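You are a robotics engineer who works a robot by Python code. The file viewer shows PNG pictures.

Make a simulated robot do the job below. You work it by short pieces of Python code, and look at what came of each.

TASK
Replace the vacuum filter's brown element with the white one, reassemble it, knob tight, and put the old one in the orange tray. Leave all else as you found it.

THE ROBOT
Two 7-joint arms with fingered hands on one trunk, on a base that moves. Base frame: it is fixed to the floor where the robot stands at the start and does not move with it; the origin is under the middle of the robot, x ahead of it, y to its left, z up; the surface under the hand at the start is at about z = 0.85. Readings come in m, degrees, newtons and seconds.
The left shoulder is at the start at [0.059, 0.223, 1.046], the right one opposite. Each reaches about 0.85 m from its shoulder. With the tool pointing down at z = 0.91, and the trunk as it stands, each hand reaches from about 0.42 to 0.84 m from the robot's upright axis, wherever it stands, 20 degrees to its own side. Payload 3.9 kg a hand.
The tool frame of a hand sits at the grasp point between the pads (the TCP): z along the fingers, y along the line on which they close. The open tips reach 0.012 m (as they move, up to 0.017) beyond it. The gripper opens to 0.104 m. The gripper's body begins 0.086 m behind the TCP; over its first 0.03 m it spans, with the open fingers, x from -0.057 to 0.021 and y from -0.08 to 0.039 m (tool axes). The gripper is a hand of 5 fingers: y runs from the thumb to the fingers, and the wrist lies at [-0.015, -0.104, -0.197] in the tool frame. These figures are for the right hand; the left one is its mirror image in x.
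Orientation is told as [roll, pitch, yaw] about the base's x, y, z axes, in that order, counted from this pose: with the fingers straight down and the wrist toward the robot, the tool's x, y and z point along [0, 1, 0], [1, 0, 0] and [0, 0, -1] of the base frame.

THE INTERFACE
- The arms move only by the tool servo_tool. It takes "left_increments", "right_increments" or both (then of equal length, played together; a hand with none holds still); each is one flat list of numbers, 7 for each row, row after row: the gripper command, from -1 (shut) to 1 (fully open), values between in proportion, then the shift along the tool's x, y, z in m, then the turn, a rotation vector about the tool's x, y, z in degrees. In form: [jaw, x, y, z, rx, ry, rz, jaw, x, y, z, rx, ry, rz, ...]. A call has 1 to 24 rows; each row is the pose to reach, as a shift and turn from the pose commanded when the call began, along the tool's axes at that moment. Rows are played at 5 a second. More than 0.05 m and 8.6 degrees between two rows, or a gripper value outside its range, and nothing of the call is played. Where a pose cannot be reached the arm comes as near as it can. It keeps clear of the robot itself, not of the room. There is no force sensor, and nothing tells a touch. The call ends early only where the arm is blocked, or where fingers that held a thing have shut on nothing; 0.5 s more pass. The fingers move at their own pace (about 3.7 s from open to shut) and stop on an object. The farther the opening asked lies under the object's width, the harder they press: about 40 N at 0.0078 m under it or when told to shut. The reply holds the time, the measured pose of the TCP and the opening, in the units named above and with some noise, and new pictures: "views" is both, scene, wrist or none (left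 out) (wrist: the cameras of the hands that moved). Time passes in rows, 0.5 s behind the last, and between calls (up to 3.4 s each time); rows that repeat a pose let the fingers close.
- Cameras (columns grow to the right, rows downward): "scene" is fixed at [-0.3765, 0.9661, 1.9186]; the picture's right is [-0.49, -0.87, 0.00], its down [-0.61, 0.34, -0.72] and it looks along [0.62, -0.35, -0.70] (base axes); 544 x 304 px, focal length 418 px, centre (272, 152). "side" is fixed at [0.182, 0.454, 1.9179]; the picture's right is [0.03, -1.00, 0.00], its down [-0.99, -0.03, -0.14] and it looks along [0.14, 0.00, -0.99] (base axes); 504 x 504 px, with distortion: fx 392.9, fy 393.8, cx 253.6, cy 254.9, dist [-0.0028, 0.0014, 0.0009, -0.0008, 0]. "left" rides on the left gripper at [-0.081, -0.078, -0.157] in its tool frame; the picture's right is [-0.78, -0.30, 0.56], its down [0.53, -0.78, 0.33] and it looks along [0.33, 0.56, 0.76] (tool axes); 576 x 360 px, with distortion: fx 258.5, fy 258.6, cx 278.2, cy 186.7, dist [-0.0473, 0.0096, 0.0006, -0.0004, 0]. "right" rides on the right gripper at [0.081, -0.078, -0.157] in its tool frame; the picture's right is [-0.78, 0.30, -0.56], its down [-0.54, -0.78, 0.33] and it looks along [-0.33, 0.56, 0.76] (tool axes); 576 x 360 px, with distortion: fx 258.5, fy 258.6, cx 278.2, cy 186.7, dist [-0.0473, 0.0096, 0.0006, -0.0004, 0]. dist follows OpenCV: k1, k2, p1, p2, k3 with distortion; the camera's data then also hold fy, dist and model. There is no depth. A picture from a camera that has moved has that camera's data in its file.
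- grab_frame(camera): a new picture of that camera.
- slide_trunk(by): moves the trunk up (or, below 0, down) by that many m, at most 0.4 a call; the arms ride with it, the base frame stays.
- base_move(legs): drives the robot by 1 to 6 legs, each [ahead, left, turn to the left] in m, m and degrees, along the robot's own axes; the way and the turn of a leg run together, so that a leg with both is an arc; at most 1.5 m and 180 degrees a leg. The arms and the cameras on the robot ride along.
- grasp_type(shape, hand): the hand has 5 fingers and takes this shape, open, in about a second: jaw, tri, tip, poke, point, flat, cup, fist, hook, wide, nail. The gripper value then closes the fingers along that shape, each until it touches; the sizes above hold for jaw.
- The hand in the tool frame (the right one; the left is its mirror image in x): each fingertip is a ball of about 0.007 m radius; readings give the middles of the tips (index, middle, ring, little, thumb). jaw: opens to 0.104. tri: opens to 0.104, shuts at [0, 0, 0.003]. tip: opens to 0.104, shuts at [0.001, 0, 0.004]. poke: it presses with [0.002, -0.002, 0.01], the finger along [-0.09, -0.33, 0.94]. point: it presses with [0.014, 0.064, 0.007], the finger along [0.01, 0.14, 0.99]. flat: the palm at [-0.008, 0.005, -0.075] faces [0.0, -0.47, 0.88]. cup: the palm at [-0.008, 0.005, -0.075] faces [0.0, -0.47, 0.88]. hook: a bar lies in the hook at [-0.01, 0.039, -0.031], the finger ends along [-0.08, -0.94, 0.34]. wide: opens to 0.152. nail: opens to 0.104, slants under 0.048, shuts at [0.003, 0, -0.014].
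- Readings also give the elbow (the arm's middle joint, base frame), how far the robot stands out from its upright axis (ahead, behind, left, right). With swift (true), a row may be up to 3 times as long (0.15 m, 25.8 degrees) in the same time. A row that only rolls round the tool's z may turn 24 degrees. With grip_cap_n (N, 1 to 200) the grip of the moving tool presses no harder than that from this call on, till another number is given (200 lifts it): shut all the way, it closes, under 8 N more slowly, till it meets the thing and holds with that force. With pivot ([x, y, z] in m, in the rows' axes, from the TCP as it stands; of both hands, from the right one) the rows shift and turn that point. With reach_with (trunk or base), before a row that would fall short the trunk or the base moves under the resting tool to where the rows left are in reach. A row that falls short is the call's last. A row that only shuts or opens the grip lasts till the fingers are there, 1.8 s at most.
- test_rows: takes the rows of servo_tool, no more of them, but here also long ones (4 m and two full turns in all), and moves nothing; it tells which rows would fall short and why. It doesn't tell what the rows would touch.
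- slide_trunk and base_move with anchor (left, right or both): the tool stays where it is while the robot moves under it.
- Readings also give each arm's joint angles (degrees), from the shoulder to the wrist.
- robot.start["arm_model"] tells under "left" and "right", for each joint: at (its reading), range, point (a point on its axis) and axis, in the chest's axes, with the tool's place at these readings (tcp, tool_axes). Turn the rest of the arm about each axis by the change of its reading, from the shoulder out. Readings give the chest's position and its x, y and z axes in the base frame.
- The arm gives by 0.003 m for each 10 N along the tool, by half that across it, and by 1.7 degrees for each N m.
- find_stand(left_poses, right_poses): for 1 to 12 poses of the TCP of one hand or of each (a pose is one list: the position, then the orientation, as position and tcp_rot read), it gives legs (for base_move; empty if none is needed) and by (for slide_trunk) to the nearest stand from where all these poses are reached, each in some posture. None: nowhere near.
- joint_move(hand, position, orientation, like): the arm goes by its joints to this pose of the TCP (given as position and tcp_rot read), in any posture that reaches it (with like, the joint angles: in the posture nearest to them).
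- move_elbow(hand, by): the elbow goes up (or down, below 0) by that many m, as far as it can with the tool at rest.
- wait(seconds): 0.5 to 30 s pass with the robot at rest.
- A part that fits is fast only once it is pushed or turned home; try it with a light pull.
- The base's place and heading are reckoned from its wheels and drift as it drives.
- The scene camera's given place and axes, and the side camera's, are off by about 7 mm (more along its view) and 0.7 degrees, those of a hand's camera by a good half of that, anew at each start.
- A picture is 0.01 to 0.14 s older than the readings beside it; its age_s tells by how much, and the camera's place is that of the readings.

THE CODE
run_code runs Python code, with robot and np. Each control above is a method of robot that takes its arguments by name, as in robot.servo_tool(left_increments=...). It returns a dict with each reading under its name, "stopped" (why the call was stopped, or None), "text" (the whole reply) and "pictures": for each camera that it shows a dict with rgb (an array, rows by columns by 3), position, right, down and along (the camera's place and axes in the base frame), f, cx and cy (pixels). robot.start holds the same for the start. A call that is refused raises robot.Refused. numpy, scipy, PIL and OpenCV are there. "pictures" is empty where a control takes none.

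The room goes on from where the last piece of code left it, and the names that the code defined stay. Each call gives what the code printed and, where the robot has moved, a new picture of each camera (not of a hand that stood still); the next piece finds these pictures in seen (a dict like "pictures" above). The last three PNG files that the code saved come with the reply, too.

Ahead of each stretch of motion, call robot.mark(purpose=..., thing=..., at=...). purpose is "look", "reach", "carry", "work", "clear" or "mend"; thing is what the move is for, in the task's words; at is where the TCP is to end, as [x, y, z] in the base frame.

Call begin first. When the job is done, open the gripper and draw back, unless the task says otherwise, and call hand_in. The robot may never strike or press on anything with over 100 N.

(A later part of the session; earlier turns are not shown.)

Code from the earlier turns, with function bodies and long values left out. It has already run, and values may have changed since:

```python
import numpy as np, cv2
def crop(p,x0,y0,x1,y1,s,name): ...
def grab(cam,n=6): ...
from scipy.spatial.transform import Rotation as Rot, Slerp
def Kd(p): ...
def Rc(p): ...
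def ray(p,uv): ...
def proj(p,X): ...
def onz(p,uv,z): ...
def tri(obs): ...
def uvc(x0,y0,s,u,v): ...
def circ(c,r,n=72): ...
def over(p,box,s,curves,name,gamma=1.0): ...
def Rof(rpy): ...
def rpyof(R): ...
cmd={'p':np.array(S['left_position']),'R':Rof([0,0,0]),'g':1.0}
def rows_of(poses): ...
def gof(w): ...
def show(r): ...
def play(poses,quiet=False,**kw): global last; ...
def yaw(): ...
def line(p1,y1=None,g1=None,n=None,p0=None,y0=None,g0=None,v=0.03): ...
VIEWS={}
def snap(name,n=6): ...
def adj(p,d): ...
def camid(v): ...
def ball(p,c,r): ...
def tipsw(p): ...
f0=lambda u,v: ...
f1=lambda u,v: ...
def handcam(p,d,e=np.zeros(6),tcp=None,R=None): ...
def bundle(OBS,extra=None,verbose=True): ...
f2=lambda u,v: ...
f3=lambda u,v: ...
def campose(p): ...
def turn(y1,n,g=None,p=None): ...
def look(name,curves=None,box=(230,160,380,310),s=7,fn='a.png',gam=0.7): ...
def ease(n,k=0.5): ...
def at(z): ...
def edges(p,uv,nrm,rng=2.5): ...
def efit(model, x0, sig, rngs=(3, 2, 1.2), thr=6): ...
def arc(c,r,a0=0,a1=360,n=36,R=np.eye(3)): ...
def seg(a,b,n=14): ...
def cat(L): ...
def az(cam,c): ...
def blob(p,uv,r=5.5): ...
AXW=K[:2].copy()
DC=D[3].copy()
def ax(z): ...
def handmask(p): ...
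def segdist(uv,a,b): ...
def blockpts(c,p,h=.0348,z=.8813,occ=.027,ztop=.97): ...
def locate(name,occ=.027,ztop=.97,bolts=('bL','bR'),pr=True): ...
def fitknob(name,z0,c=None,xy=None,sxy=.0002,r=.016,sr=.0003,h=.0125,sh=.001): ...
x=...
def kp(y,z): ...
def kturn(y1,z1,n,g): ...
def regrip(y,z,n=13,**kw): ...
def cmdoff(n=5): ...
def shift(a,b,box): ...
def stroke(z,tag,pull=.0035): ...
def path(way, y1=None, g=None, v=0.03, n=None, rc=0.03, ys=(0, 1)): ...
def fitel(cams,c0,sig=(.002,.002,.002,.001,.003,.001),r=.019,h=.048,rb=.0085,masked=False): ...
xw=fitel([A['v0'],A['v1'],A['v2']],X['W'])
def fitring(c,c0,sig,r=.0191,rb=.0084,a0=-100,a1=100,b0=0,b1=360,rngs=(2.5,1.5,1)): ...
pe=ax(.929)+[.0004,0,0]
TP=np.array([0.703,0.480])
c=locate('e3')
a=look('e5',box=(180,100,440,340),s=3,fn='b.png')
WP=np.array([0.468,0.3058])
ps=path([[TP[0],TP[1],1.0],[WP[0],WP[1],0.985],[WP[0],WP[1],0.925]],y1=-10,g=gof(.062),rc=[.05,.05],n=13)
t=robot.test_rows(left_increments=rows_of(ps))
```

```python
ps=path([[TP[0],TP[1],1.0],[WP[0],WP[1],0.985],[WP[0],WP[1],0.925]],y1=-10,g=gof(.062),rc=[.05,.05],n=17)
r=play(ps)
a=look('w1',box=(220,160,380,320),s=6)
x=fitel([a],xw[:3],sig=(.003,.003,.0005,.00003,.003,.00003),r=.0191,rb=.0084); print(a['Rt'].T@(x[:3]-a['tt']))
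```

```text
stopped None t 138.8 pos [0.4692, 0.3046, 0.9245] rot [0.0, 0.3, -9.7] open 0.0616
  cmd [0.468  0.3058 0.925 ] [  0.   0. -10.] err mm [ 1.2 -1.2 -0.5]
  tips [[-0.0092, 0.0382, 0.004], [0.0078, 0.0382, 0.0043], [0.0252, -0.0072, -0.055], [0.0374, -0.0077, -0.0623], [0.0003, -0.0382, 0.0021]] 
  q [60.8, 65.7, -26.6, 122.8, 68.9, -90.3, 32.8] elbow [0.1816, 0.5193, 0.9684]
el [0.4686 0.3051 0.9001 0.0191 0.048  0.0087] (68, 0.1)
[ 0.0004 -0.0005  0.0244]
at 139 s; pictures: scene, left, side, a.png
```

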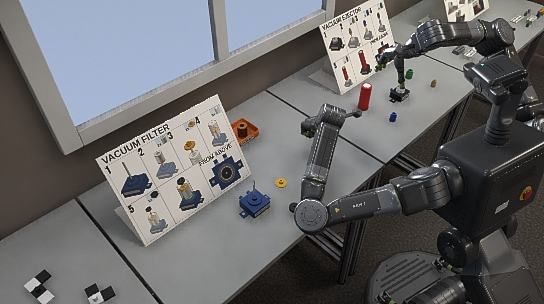

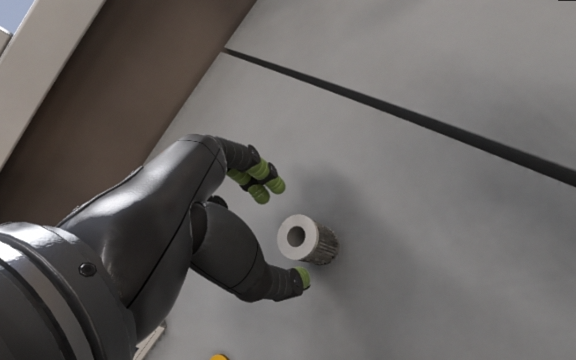

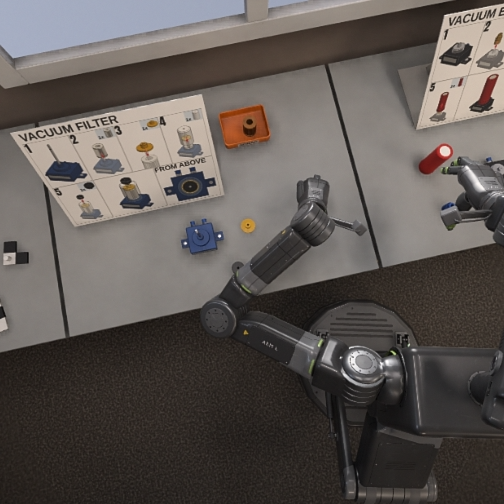

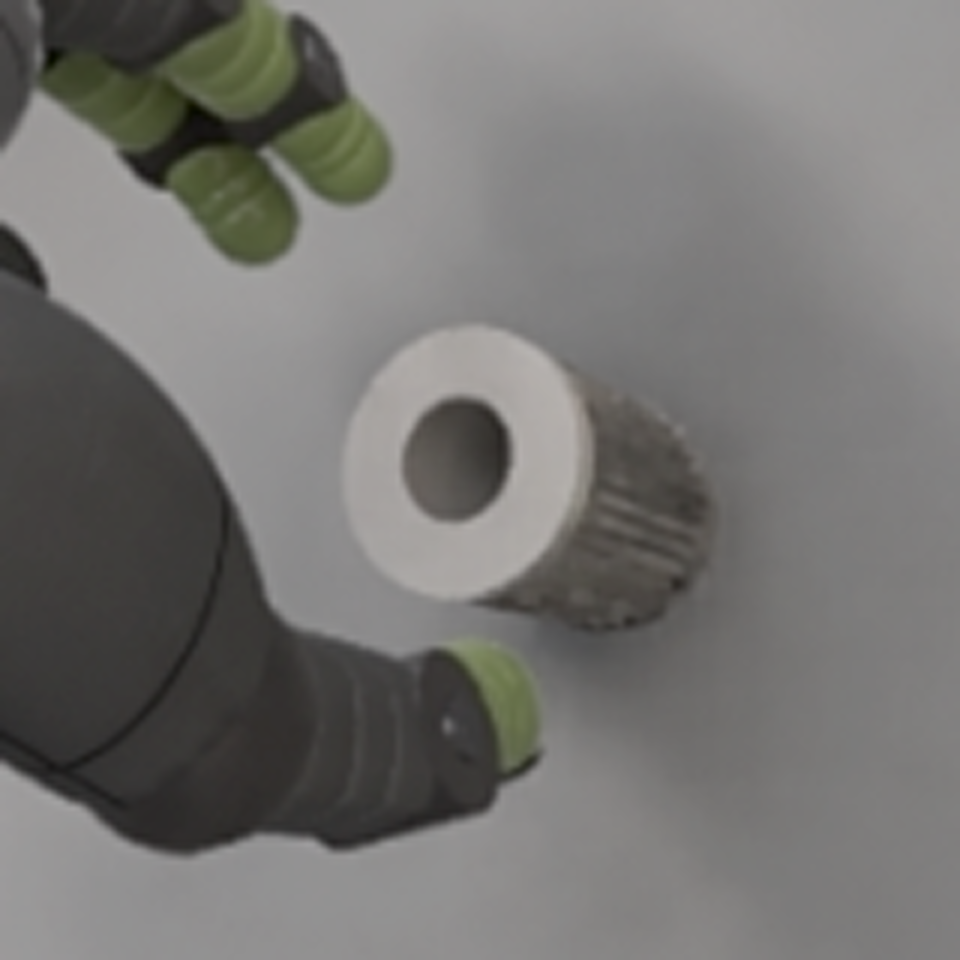

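```python
r=robot.move_elbow(hand='left',by=0.11); last=r; show(r)
o=cmdoff(3); print('cmd offset',o.mean(0)*1000)
a=look('w2',box=(220,160,380,320),s=6)
x=fitel([a],xw[:3],sig=(.003,.003,.0005,.00003,.003,.00003),r=.0191,rb=.0086); d=a['Rt'].T@(x[:3]-a['tt']); print(d)
```

```text
stopped None t 141.0 pos [0.4691, 0.3048, 0.9245] rot [-0.1, 0.2, -9.7] open 0.0616
  cmd [0.468  0.3058 0.925 ] [  0.   0. -10.] err mm [ 1.1 -1.  -0.5]
  tips [[-0.0092, 0.0382, 0.004], [0.0078, 0.0382, 0.0043], [0.0252, -0.0072, -0.055], [0.0374, -0.0077, -0.0623], [0.0003, -0.0382, 0.0021]] 
  q [116.6, 77.0, -94.2, 122.7, 77.4, -68.9, 39.2] elbow [0.1497, 0.5387, 1.0782]
cmd offset [-0.4584  0.1627 -0.18  ]
el [0.469  0.3052 0.9002 0.0191 0.048  0.0087] (67, 0.08)
[ 0.0004 -0.      0.0243]
at 141 s; pictures: scene, side, a.png
```

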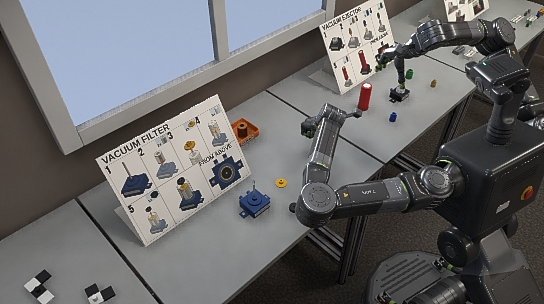

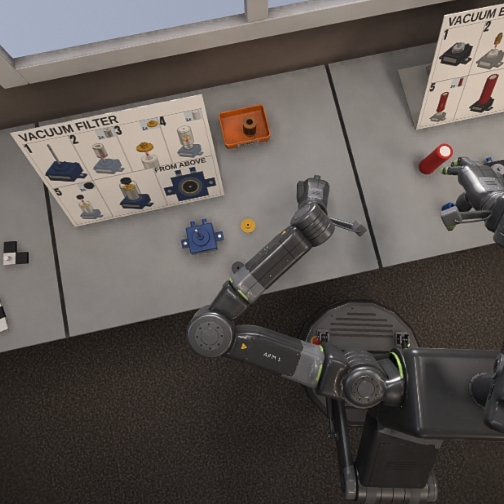

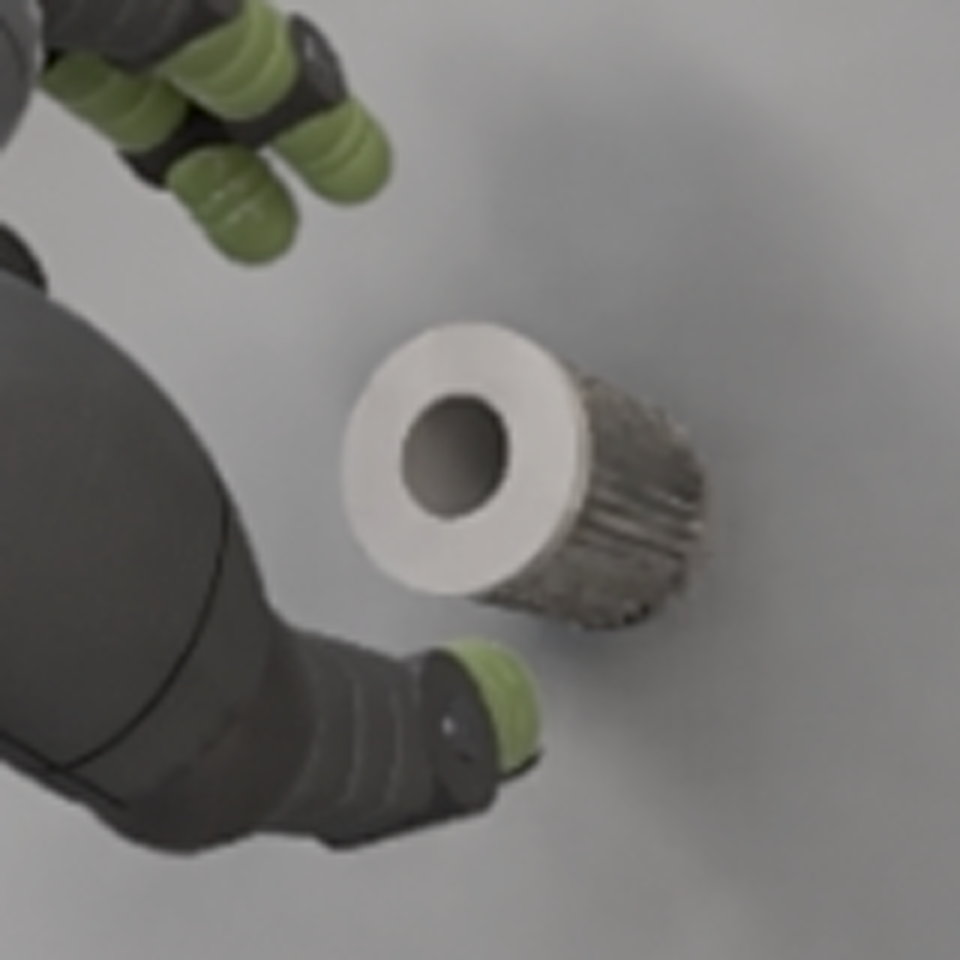

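```python
pw=np.array([WP[0]+.0006,WP[1],0.889])
ps=path([pw],n=4,g=gof(.054))+[(-1,pw,cmd['R'])]
r=play(ps,grip_cap_n=14)
a=look('w3',box=(220,160,380,320),s=6,fn='b.png')
assert 0.026<r['left_opening']<0.04
robot.mark(purpose='carry',thing='white element',at=list(ax(.929)))
ps=path([[pw[0],pw[1],1.03],ax(1.055),ax(1.022)],y1=-28,rc=[.08,.03],n=18)
t=robot.test_rows(left_increments=rows_of(ps)); assert t['text'].startswith('every'),t['text']
r=play(ps)
a=look('w4',box=(220,160,400,320),s=6); c=locate('w4')
```

```text
stopped None t 144.1 pos [0.4688, 0.3072, 0.8888] rot [0.0, 0.2, -9.7] open 0.0289
  cmd [0.4686 0.3058 0.889 ] [  0.   0. -10.] err mm [ 0.2  1.4 -0.2]
  tips [[-0.0084, 0.0218, 0.0041], [0.0097, 0.021, 0.0031], [0.0252, -0.0071, -0.0611], [0.0357, -0.0073, -0.0671], [0.0002, -0.0239, 0.0025]] 
  q [111.9, 78.1, -96.1, 123.9, 72.2, -64.3, 40.7] elbow [0.1407, 0.5376, 1.068]
stopped None t 148.2 pos [0.3792, 0.5994, 1.0231] rot [-0.2, 0.1, -28.0] open 0.0289
  cmd [0.3798 0.5989 1.022 ] [  0.   0. -28.] err mm [-0.5731  0.4878  1.1   ]
  tips [[-0.0084, 0.0218, 0.0041], [0.0081, 0.0212, 0.0036], [0.025, -0.0038, -0.0658], [0.0368, -0.0057, -0.0693], [0.0002, -0.0239, 0.0025]] 
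  q [123.8, 91.8, -77.3, 74.8, 105.3, -97.5, -38.6] elbow [0.0663, 0.5541, 1.0529]
w4 vis tcp [0.3795 0.5998 1.0229] [ -0.22   0.07 -27.88] read [0.3792 0.5994 1.0231] cmd [0.3798 0.5989 1.022 ] res [ 0.8  0.2 -0.8 -0.1]
at 148 s; pictures: scene, left, side, b.png, a.png
```

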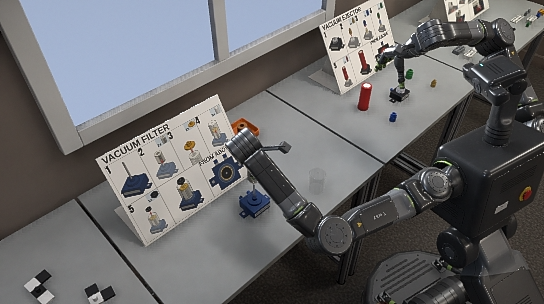

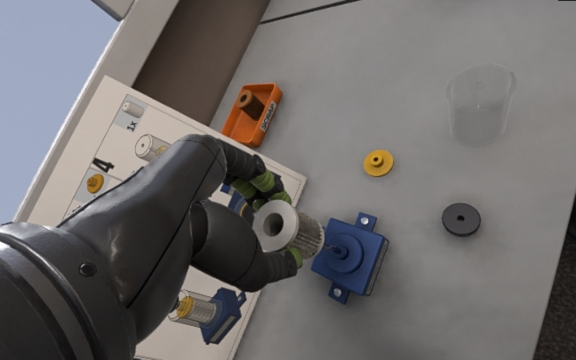

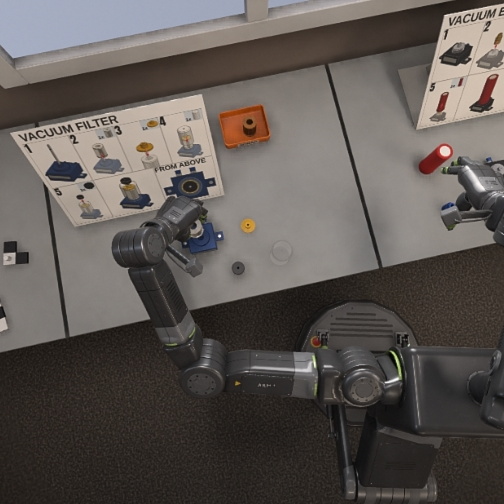

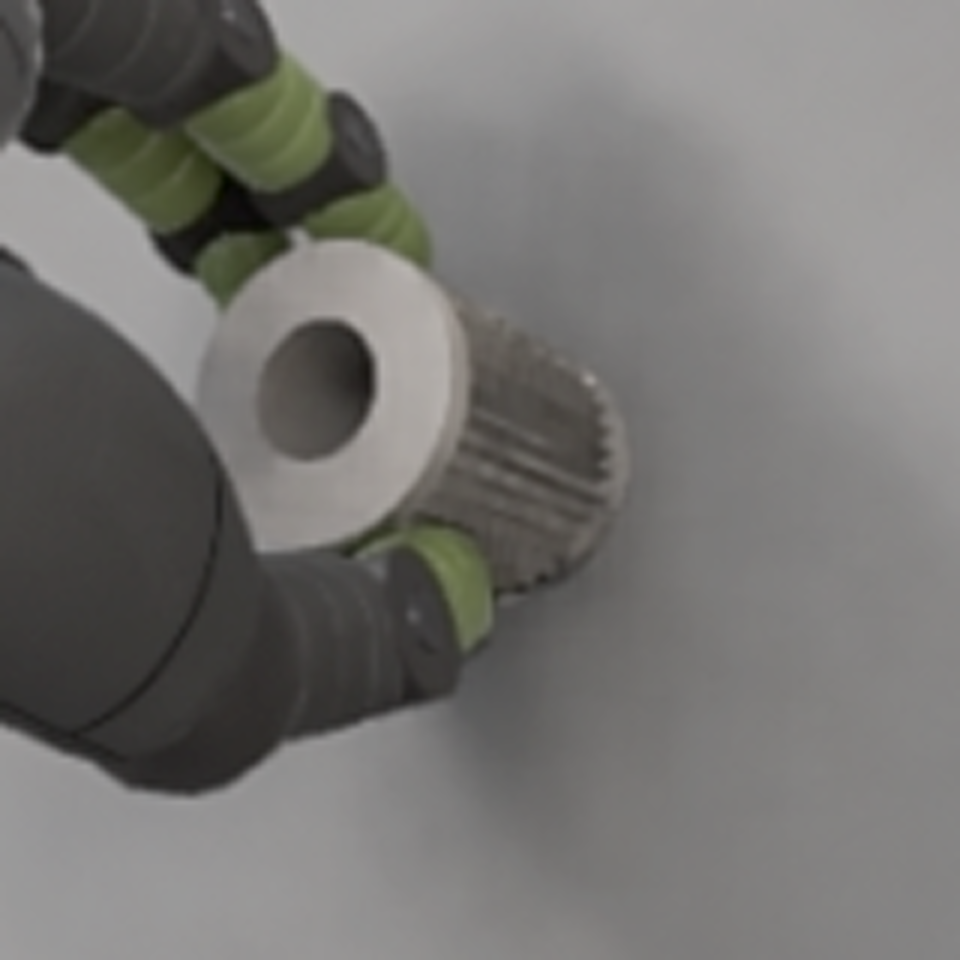

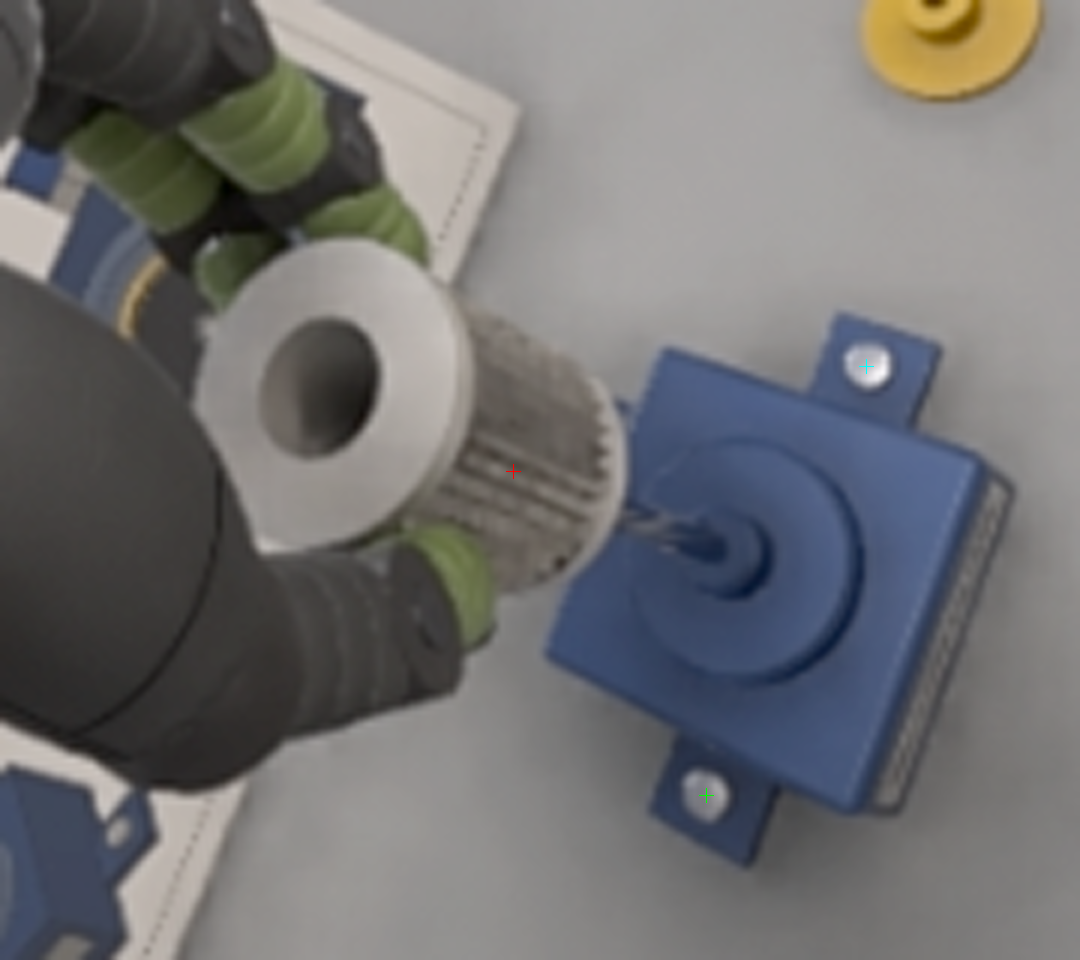

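```python
def fitelh(c,c0,h=.05,sh=.00005,fn=None,sz=.001,st=3):
    c=dict(c); c['mask']=handmask(c); a=az(c,np.array(c0))
    def geo(x):
        R=Rot.from_rotvec([x[3],x[4],0]).as_matrix(); return R,x[:3]-R@[0,0,x[5]]
    def model(x):
        R,b=geo(x)
        return [(c,c)+cat([arc(x[:3],.0191,a+95,a+215,24,R),arc(x[:3],.0087,a-140,a+140,24,R),arc(b,.0191,a-45,a+75,24,R)])]
    x,q=efit(model,[*c0,0,0,h],[.002,.002,sz,np.radians(st),np.radians(st),sh],rngs=(2.5,1.5,1)); R,b=geo(x)
    print('top',x[:3],'bottom',b,'tilt',np.degrees(x[3:5]).round(2),'h',round(x[5],4),q,'| top-axis',((x[:2]-AXW)*1000).round(2),'bot-axis',((b[:2]-AXW)*1000).round(2),'top-tcp',((x[:3]-c['tt'])*1000).round(2))
    if fn: over(c,(240,185,350,275),10,[circ(x[:3],.0191),circ(x[:3],.0087),circ(b,.0191)],fn,.8)
    return x,b
fitelh(VIEWS['e2']['cam'],ax(.9405),sh=.003,st=.05,fn='b.png')
fitelh(handcam(VIEWS['w3'],DC),[.469,.306,.9002],sh=.003,st=.05)
fitelh(VIEWS['e3']['cam'],VIEWS['e3']['cam']['tt']+[0,0,.011])
fitelh(c,c['tt']+[0,0,.0114],fn='a.png')
```

```text
top [0.3788 0.5997 0.941 ] bottom [0.3788 0.5997 0.8924] tilt [-0.   -0.01] h 0.0486 (59, 0.14) | top-axis [-0.94  0.81] bot-axis [-0.93  0.81] top-tcp [ 0.06  0.62 11.44]
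top [0.4686 0.3056 0.9012] bottom [0.4686 0.3057 0.852 ] tilt [0.01 0.01] h 0.0493 (51, 0.12) | top-axis [  88.82 -293.27] bot-axis [  88.81 -293.25] top-tcp [-0.21 -1.56 12.44]
top [0.3795 0.6018 1.0413] bottom [0.3801 0.6006 0.9913] tilt [-1.34 -0.72] h 0.05 (59, 0.14) | top-axis [-0.32  2.89] bot-axis [0.31 1.72] top-tcp [ 0.02  0.84 11.13]
top [0.3784 0.5979 1.0357] bottom [0.3789 0.5993 0.9857] tilt [ 1.59 -0.61] h 0.05 (53, 0.08) | top-axis [-1.39 -1.04] bot-axis [-0.85  0.35] top-tcp [-1.1  -1.93 12.76]
at 148 s; pictures: b.png, a.png
```

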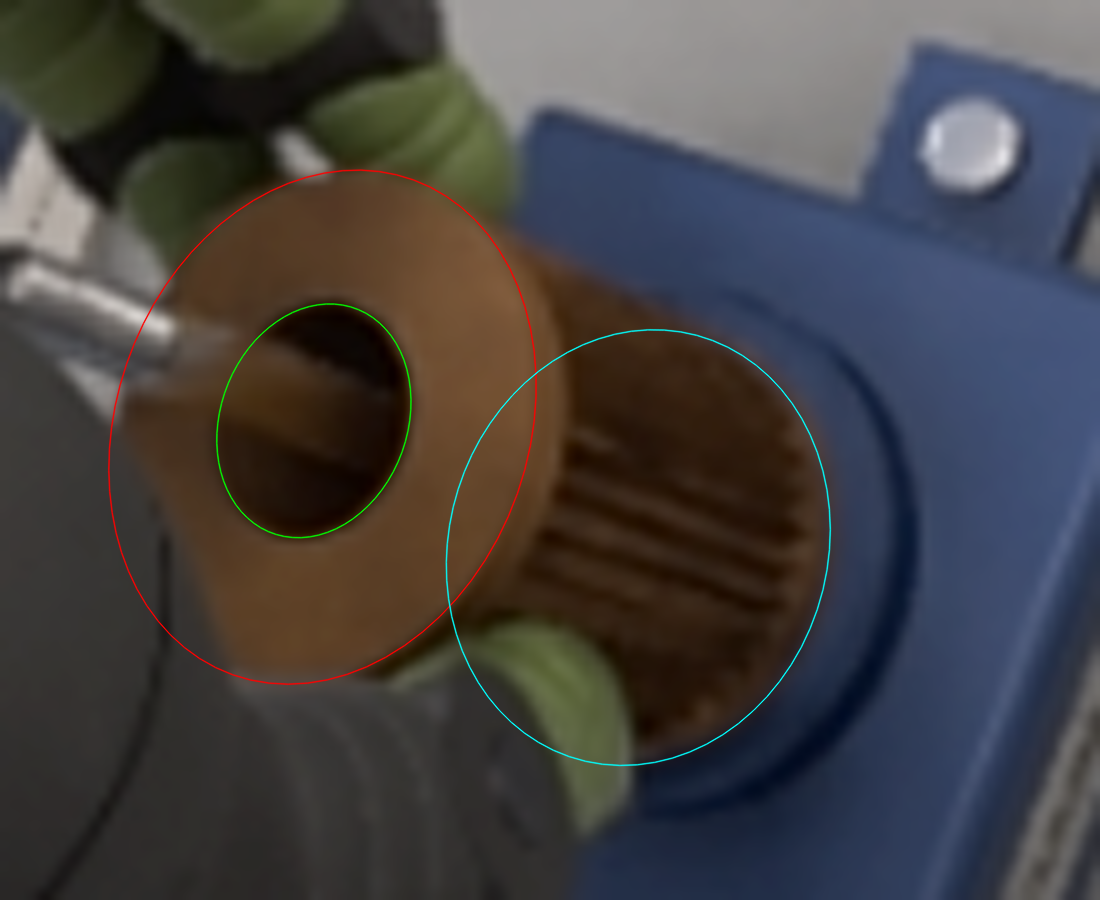

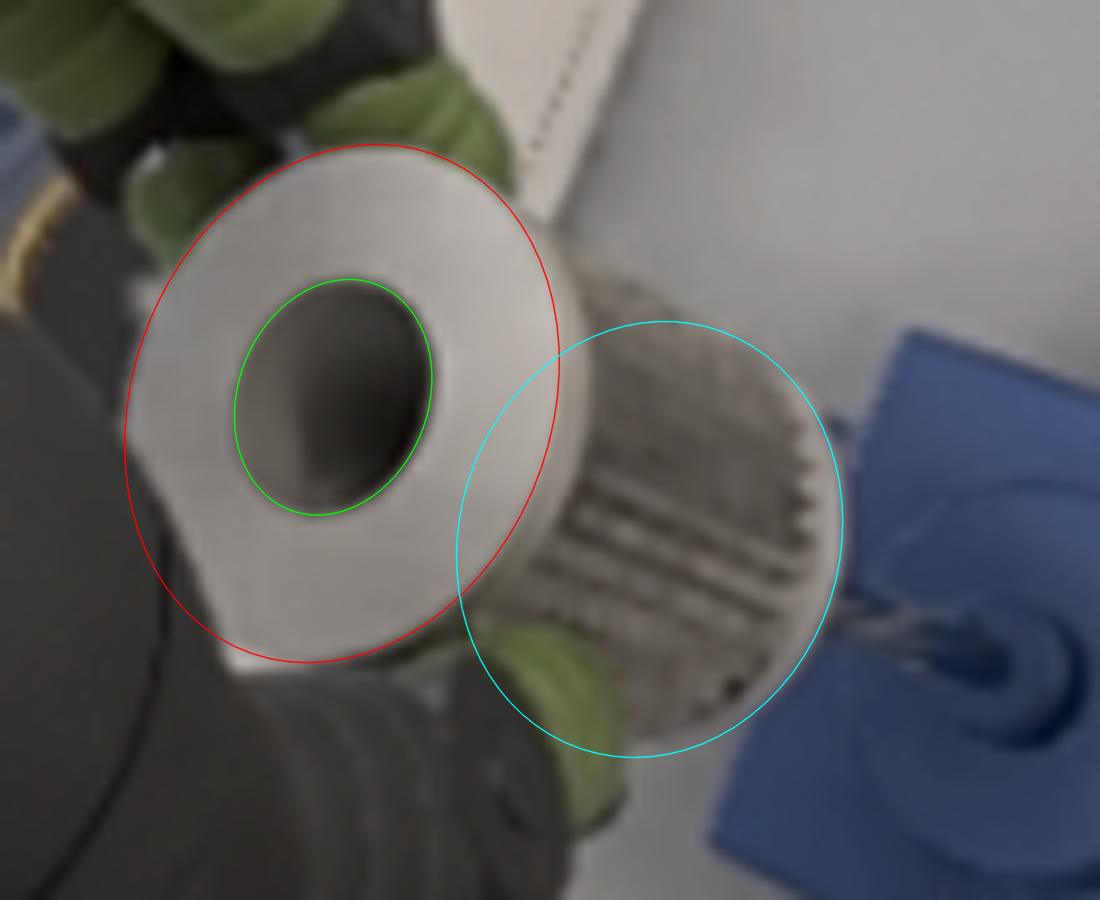

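```python
p1=ax(.941)+[.0013,.0008,0]
r=play(path([p1],n=7))
a=look('w5',box=(220,160,400,320),s=6,fn='b.png'); c=locate('w5')
x,b=fitelh(c,c['tt']+[-.001,-.002,.0125],fn='a.png',sz=.0005)
```

```text
stopped None t 150.0 pos [0.3814, 0.5994, 0.9408] rot [-0.1, 0.1, -28.0] open 0.0289
  cmd [0.3811 0.5997 0.941 ] [  0.   0. -28.] err mm [ 0.3269 -0.3122 -0.2   ]
  tips [[-0.0084, 0.0218, 0.0041], [0.0081, 0.0212, 0.0036], [0.025, -0.0038, -0.0658], [0.0368, -0.0057, -0.0693], [0.0002, -0.0239, 0.0025]] 
  q [115.6, 98.6, -84.8, 81.3, 110.2, -83.3, -43.2] elbow [0.0312, 0.5495, 1.0389]
w5 vis tcp [0.3813 0.5996 0.9412] [ -0.11   0.09 -27.96] read [0.3814 0.5994 0.9408] cmd [0.3811 0.5997 0.941 ] res [ 0.1  0.2 -0.2 -0.2]
top [0.3801 0.5976 0.954 ] bottom [0.3807 0.5992 0.904 ] tilt [ 1.86 -0.65] h 0.05 (53, 0.09) | top-axis [ 0.37 -1.29] bot-axis [0.93 0.33] top-tcp [-1.18 -1.96 12.79]
at 150 s; pictures: scene, left, side, b.png, a.png
```

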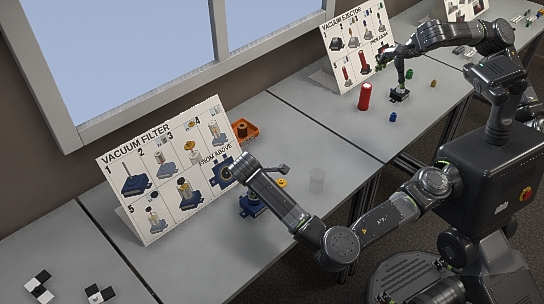

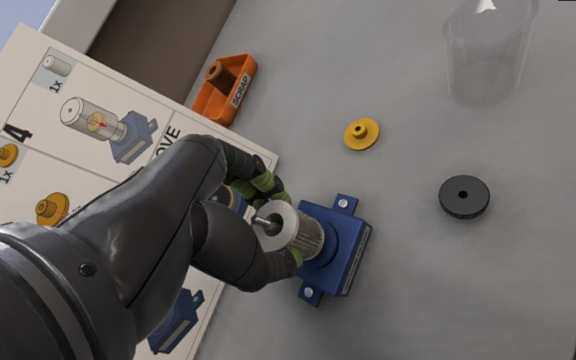

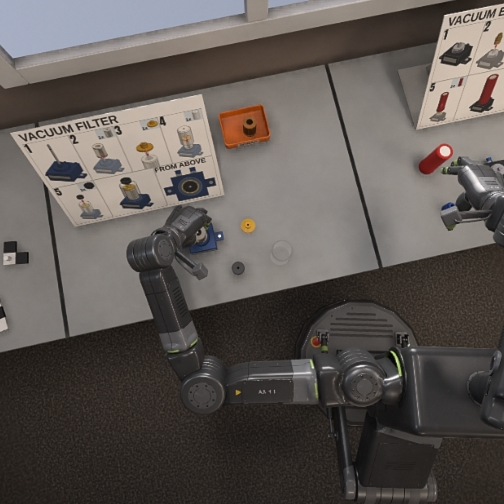

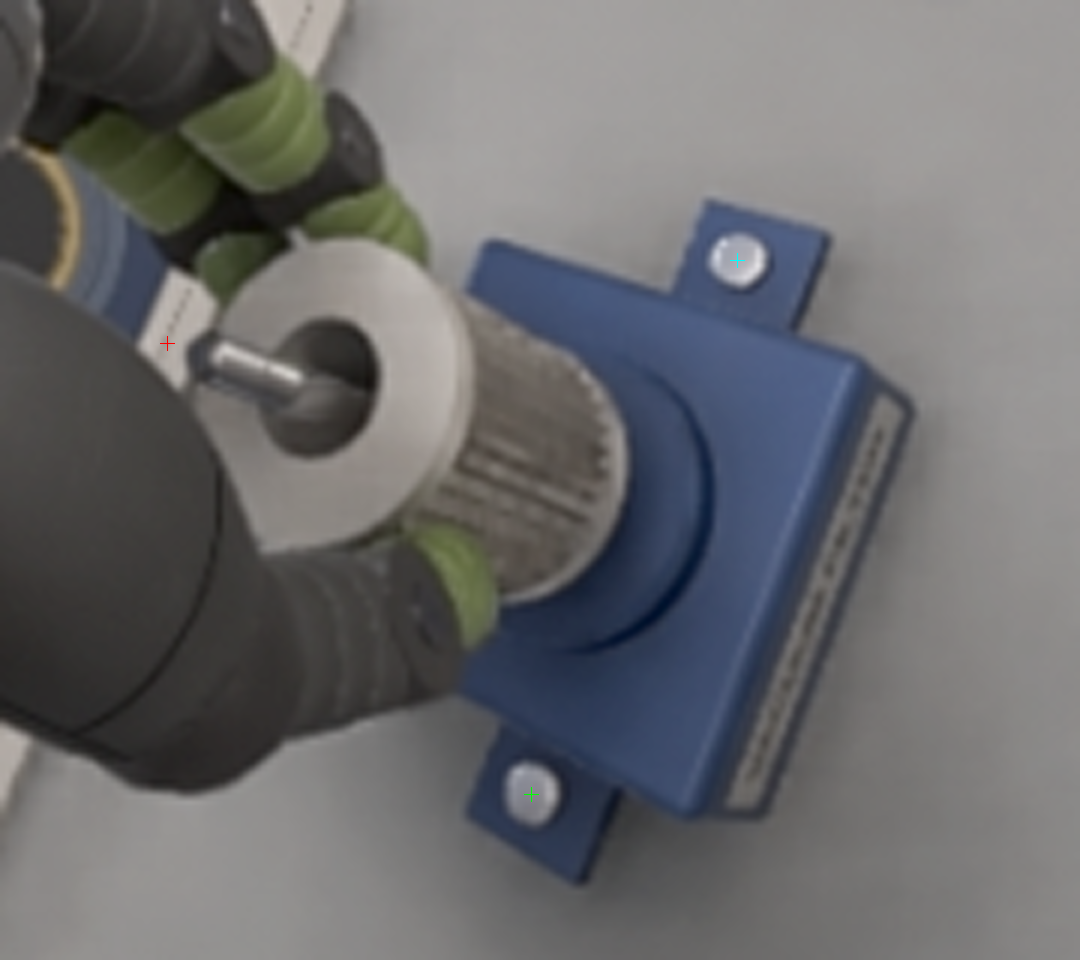

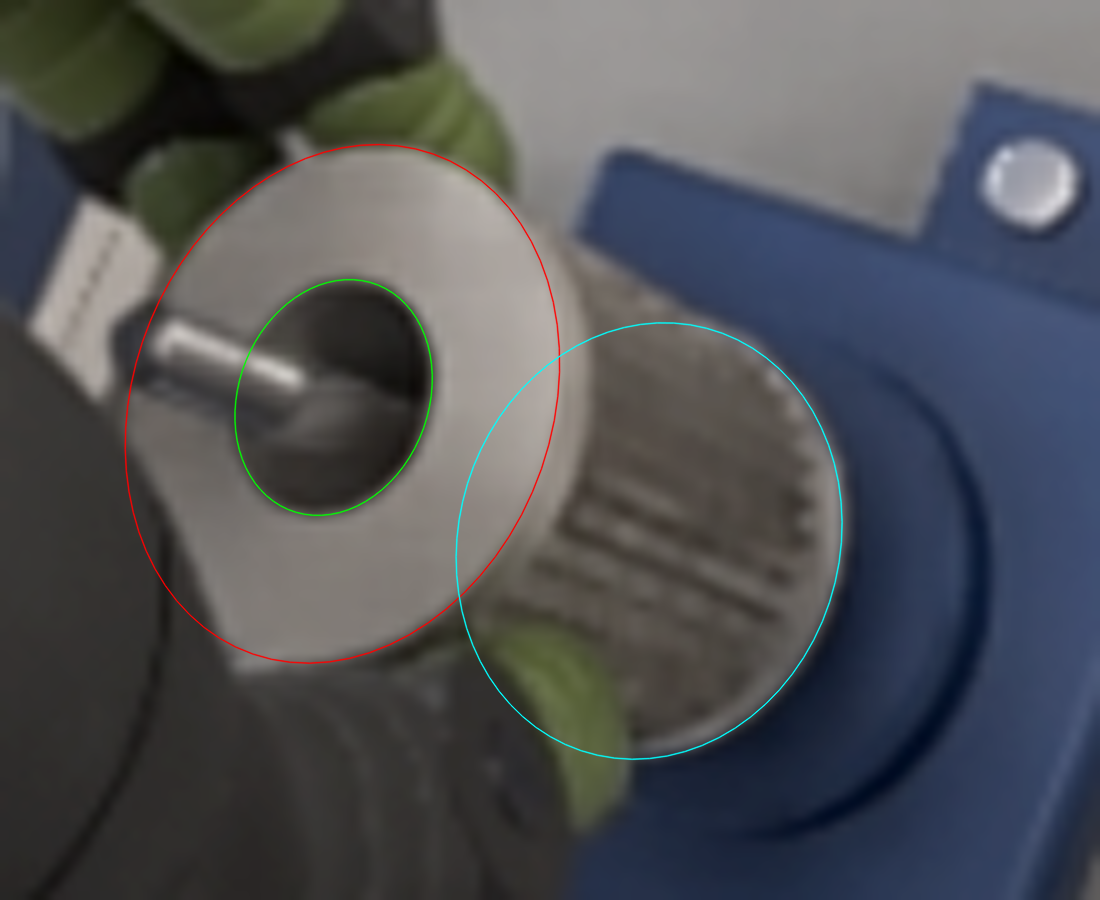

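```python
p2=np.array([p1[0]-.0008,p1[1]-.0001,0.9262])
r=play([(-1,np.r_[p2[:2],z],cmd['R']) for z in (.938,.934,.930,.9272,.9262)])
a=look('w6',box=(220,160,400,320),s=6,fn='b.png'); c=locate('w6')
x,b=fitelh(c,c['tt']+[-.001,-.002,.0127],fn='a.png',sz=.0007)
```

```text
stopped None t 151.5 pos [0.3794, 0.5992, 0.927] rot [-0.1, 0.0, -28.0] open 0.0293
  cmd [0.3803 0.5996 0.9262] [  0.   0. -28.] err mm [-0.8731 -0.4122  0.8   ]
  tips [[-0.0092, 0.0213, 0.0045], [0.0088, 0.0218, 0.003], [0.025, -0.0038, -0.0658], [0.0368, -0.0057, -0.0693], [0.0002, -0.0239, 0.0025]] 
  q [114.4, 99.4, -86.2, 81.9, 111.1, -81.0, -44.3] elbow [0.0279, 0.5514, 1.0388]
w6 vis tcp [0.3799 0.6001 0.928 ] [ -0.13  -0.04 -27.87] read [0.3794 0.5992 0.927 ] cmd [0.3803 0.5996 0.9262] res [ 0.5  0.4 -0.6 -0.4]
top [0.3789 0.5986 0.9411] bottom [0.3792 0.599  0.8911] tilt [ 0.45 -0.34] h 0.05 (58, 0.1) | top-axis [-0.84 -0.28] bot-axis [-0.55  0.11] top-tcp [-0.92 -1.49 13.05]
at 152 s; pictures: scene, left, side, b.png, a.png
```

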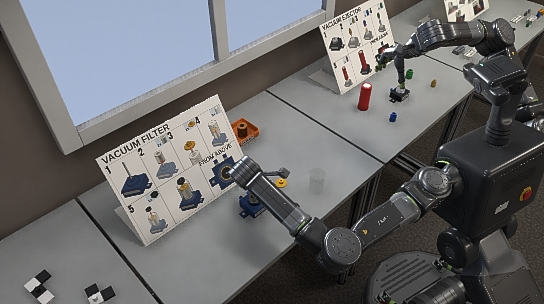

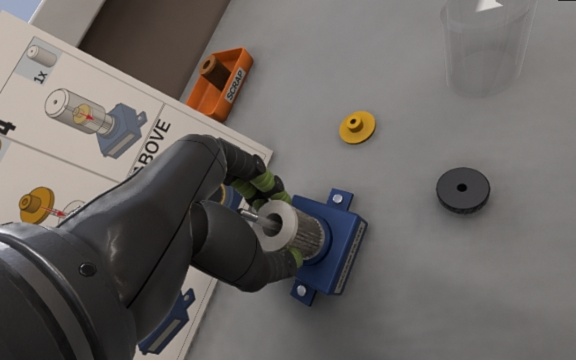

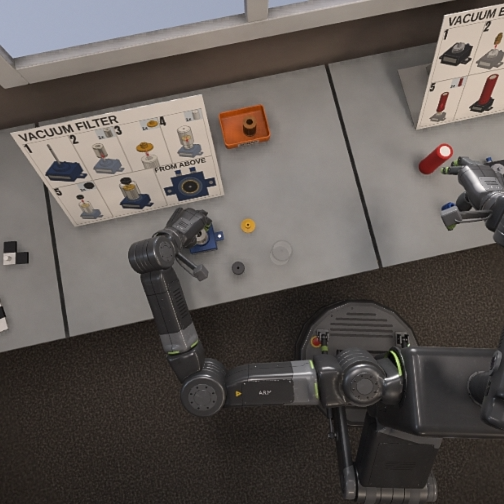

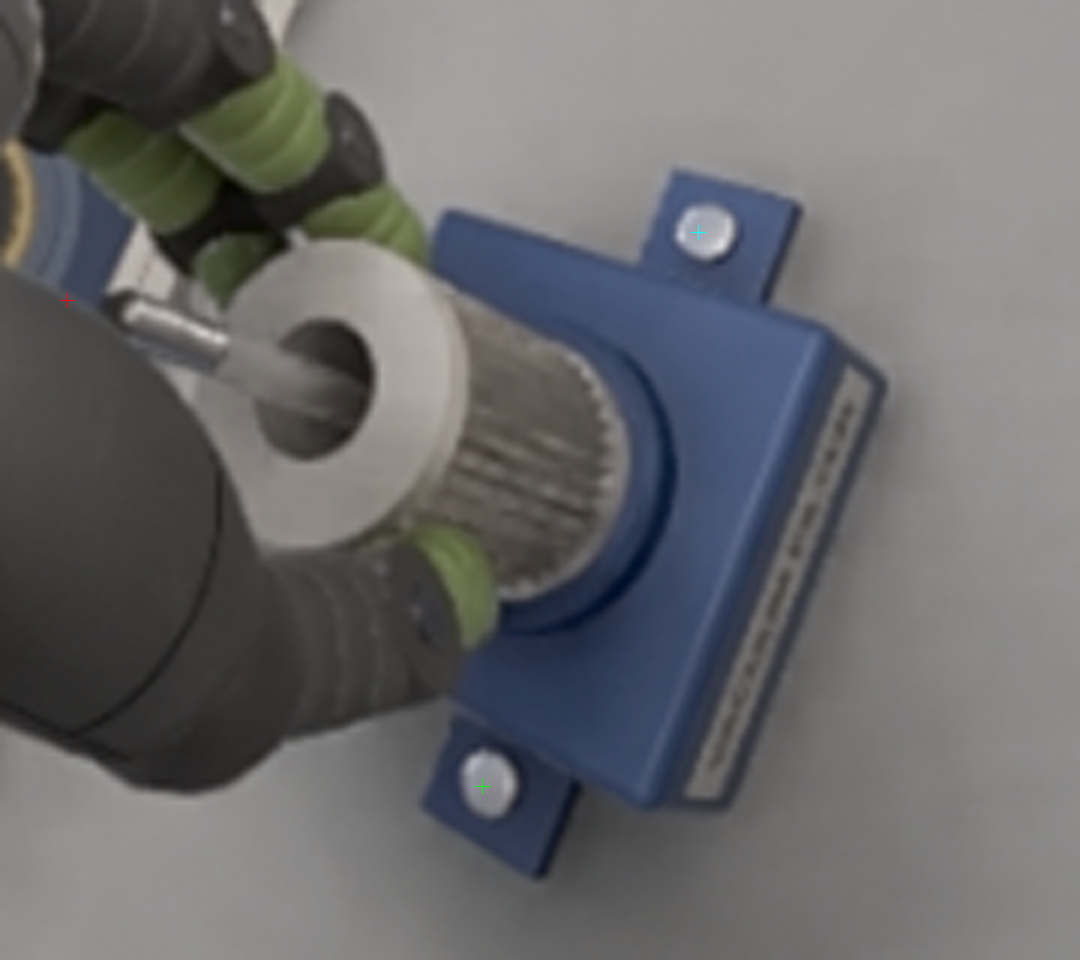

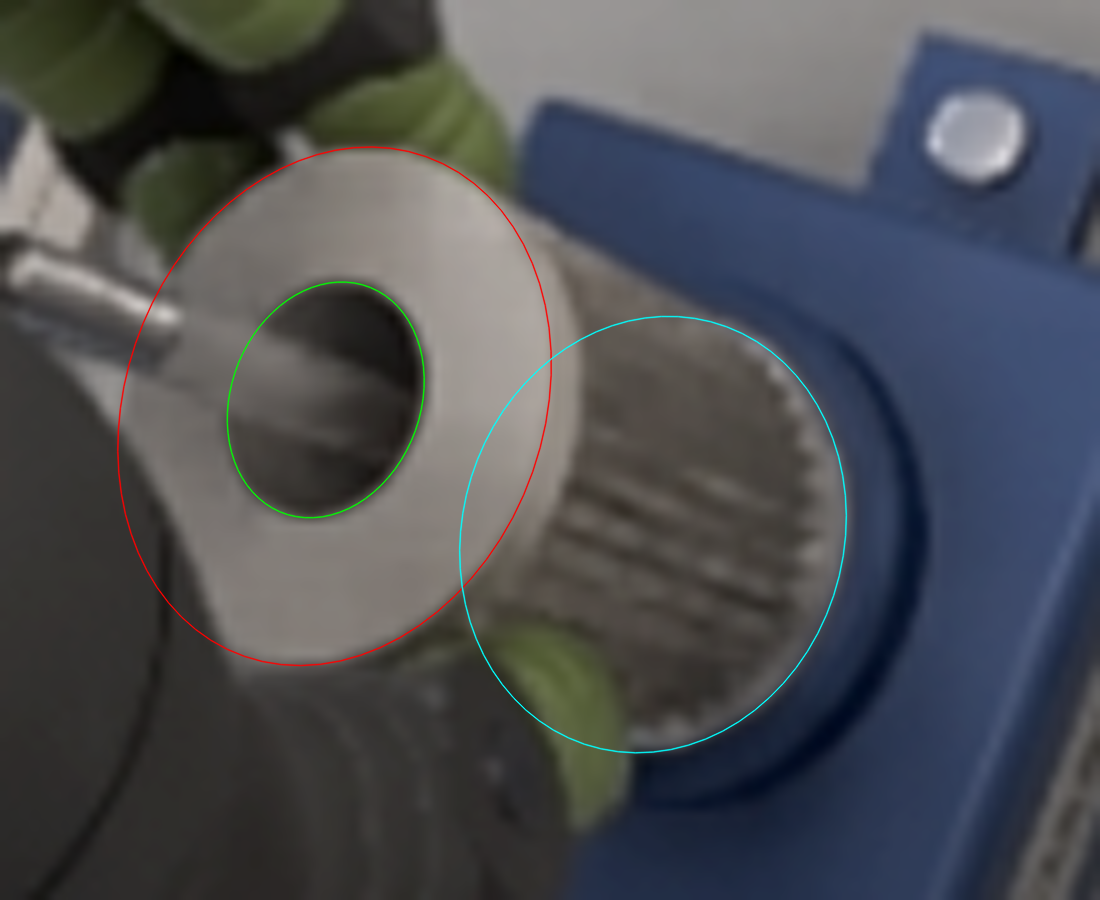

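```python
def fitcap(c,c0,fn=None,sz=.001,st=3,sxy=.002,free=False,full=False,hole=True):
    c=dict(c); c['mask']=handmask(c); a=az(c,np.array(c0))
    def geo(x):
        R=Rot.from_rotvec([x[3],x[4],0]).as_matrix(); return R,x[:3]+R@[0,0,x[5]],x[:3]-R@[0,0,.003]
    def model(x):
        R,t,b=geo(x)
        L=[arc(x[:3],x[6],a+100,a+(230 if full else 215),24,R),arc(b,x[6],a-20,a+85,24,R),arc(t,x[7],a-60,a+60,14,R)]
        if hole: L+=[arc(t,x[8],n=20,R=R)]
        if full: L+=[arc(t,x[7],a+70,a+290,20,R)]
        return [(c,c)+cat(L)]
    k=.001 if free else .00003
    x,q=efit(model,[*c0,0,0,*CAPG],[sxy,sxy,sz,np.radians(st),np.radians(st),k*2,k,k,k],rngs=(2.5,1.5,.8),thr=3); R,t,b=geo(x)
    print('disc',x[:3],'tilt',np.degrees(x[3:5]).round(2),'geo',x[5:],q,'| top-axis',((t[:2]-AXW)*1000).round(2),'bot-axis',((b[:2]-AXW)*1000).round(2),'disc in tool',(c['Rt'].T@(x[:3]-c['tt'])*1000).round(2))
    if fn:
        u=proj(c,x[:3])[0].astype(int); over(c,(u[0]-40,u[1]-40,u[0]+40,u[1]+40),12,[arc(x[:3],x[6],0,359.9,60,R)[0],arc(b,x[6],0,359.9,60,R)[0],arc(t,x[7],0,359.9,60,R)[0],arc(t,x[8],0,359.9,60,R)[0]],fn,.8)
    return x,t,b
CAPG=[.011,.0192,.008,.0033]
xc,_,_=fitcap(handcam(VIEWS['c7'],DC),[.4235,.4745,.855],sz=.0003,st=.02,free=True,full=True,fn='b.png'); CAPG=list(xc[5:])
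robot.mark(purpose='clear',thing='white element',at=list(ax(1.0)))
r=play([(gof(.056),cmd['p'],cmd['R'])],quiet=True)
look('w7'); c=locate('w7',bolts=('bR',)); fitelh(c,ax(.941),sz=.0007)
robot.mark(purpose='reach',thing='yellow cap',at=[xc[0],xc[1],0.8675])
r=play(path([[p2[0],p2[1],1.035],[xc[0]+.001,xc[1],0.99],[xc[0]+.001,xc[1],0.879]],g=lambda s:gof(.056) if s<.2 else gof(.03),rc=[.035,.06],n=14))
a=look('d1',box=(220,160,400,320),s=5,fn='c.png')
xc1,_,_=fitcap(a,xc[:3],sz=.001,st=.02,full=True,fn='a.png')
```

```text
disc [0.4241 0.4758 0.855 ] tilt [-0. -0.] geo [0.0108 0.0196 0.0079 0.0032] (101, 0.17) | top-axis [  44.29 -123.09] bot-axis [  44.29 -123.09] disc in tool [ 1.07 -1.07 12.38]
w7 vis tcp [0.3798 0.5994 0.9264] [ -0.1   0.1 -28. ] read [0.3797 0.599  0.9264] cmd [0.3803 0.5996 0.9262] res [-0.  0.]
top [0.3798 0.5988 0.9404] bottom [0.3798 0.5987 0.8904] tilt [-0.05  0.04] h 0.05 (61, 0.1) | top-axis [ 0.03 -0.14] bot-axis [-0.   -0.18] top-tcp [-0.01 -0.6  13.95]
stopped None t 156.5 pos [0.4252, 0.4763, 0.8791] rot [-0.1, 0.1, -28.0] open 0.0303
  cmd [0.4251 0.4758 0.879 ] [  0.   0. -28.] err mm [0.1372 0.4827 0.1   ]
  tips [[-0.0092, 0.0216, 0.0043], [0.0084, 0.0222, 0.0037], [0.0256, -0.007, -0.0557], [0.0367, -0.0087, -0.0608], [0.0002, -0.0229, 0.003]] 
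  q [106.8, 97.2, -89.6, 103.6, 105.1, -62.8, -24.0] elbow [0.0384, 0.5504, 1.0398]
disc [0.4276 0.4767 0.8478] tilt [-0.  0.] geo [0.0101 0.0196 0.0079 0.0032] (99, 0.12) | top-axis [  47.87 -122.19] bot-axis [  47.87 -122.19] disc in tool [ 1.57  2.01 31.32]
at 157 s; pictures: scene, left, side, b.png, c.png, a.png
```

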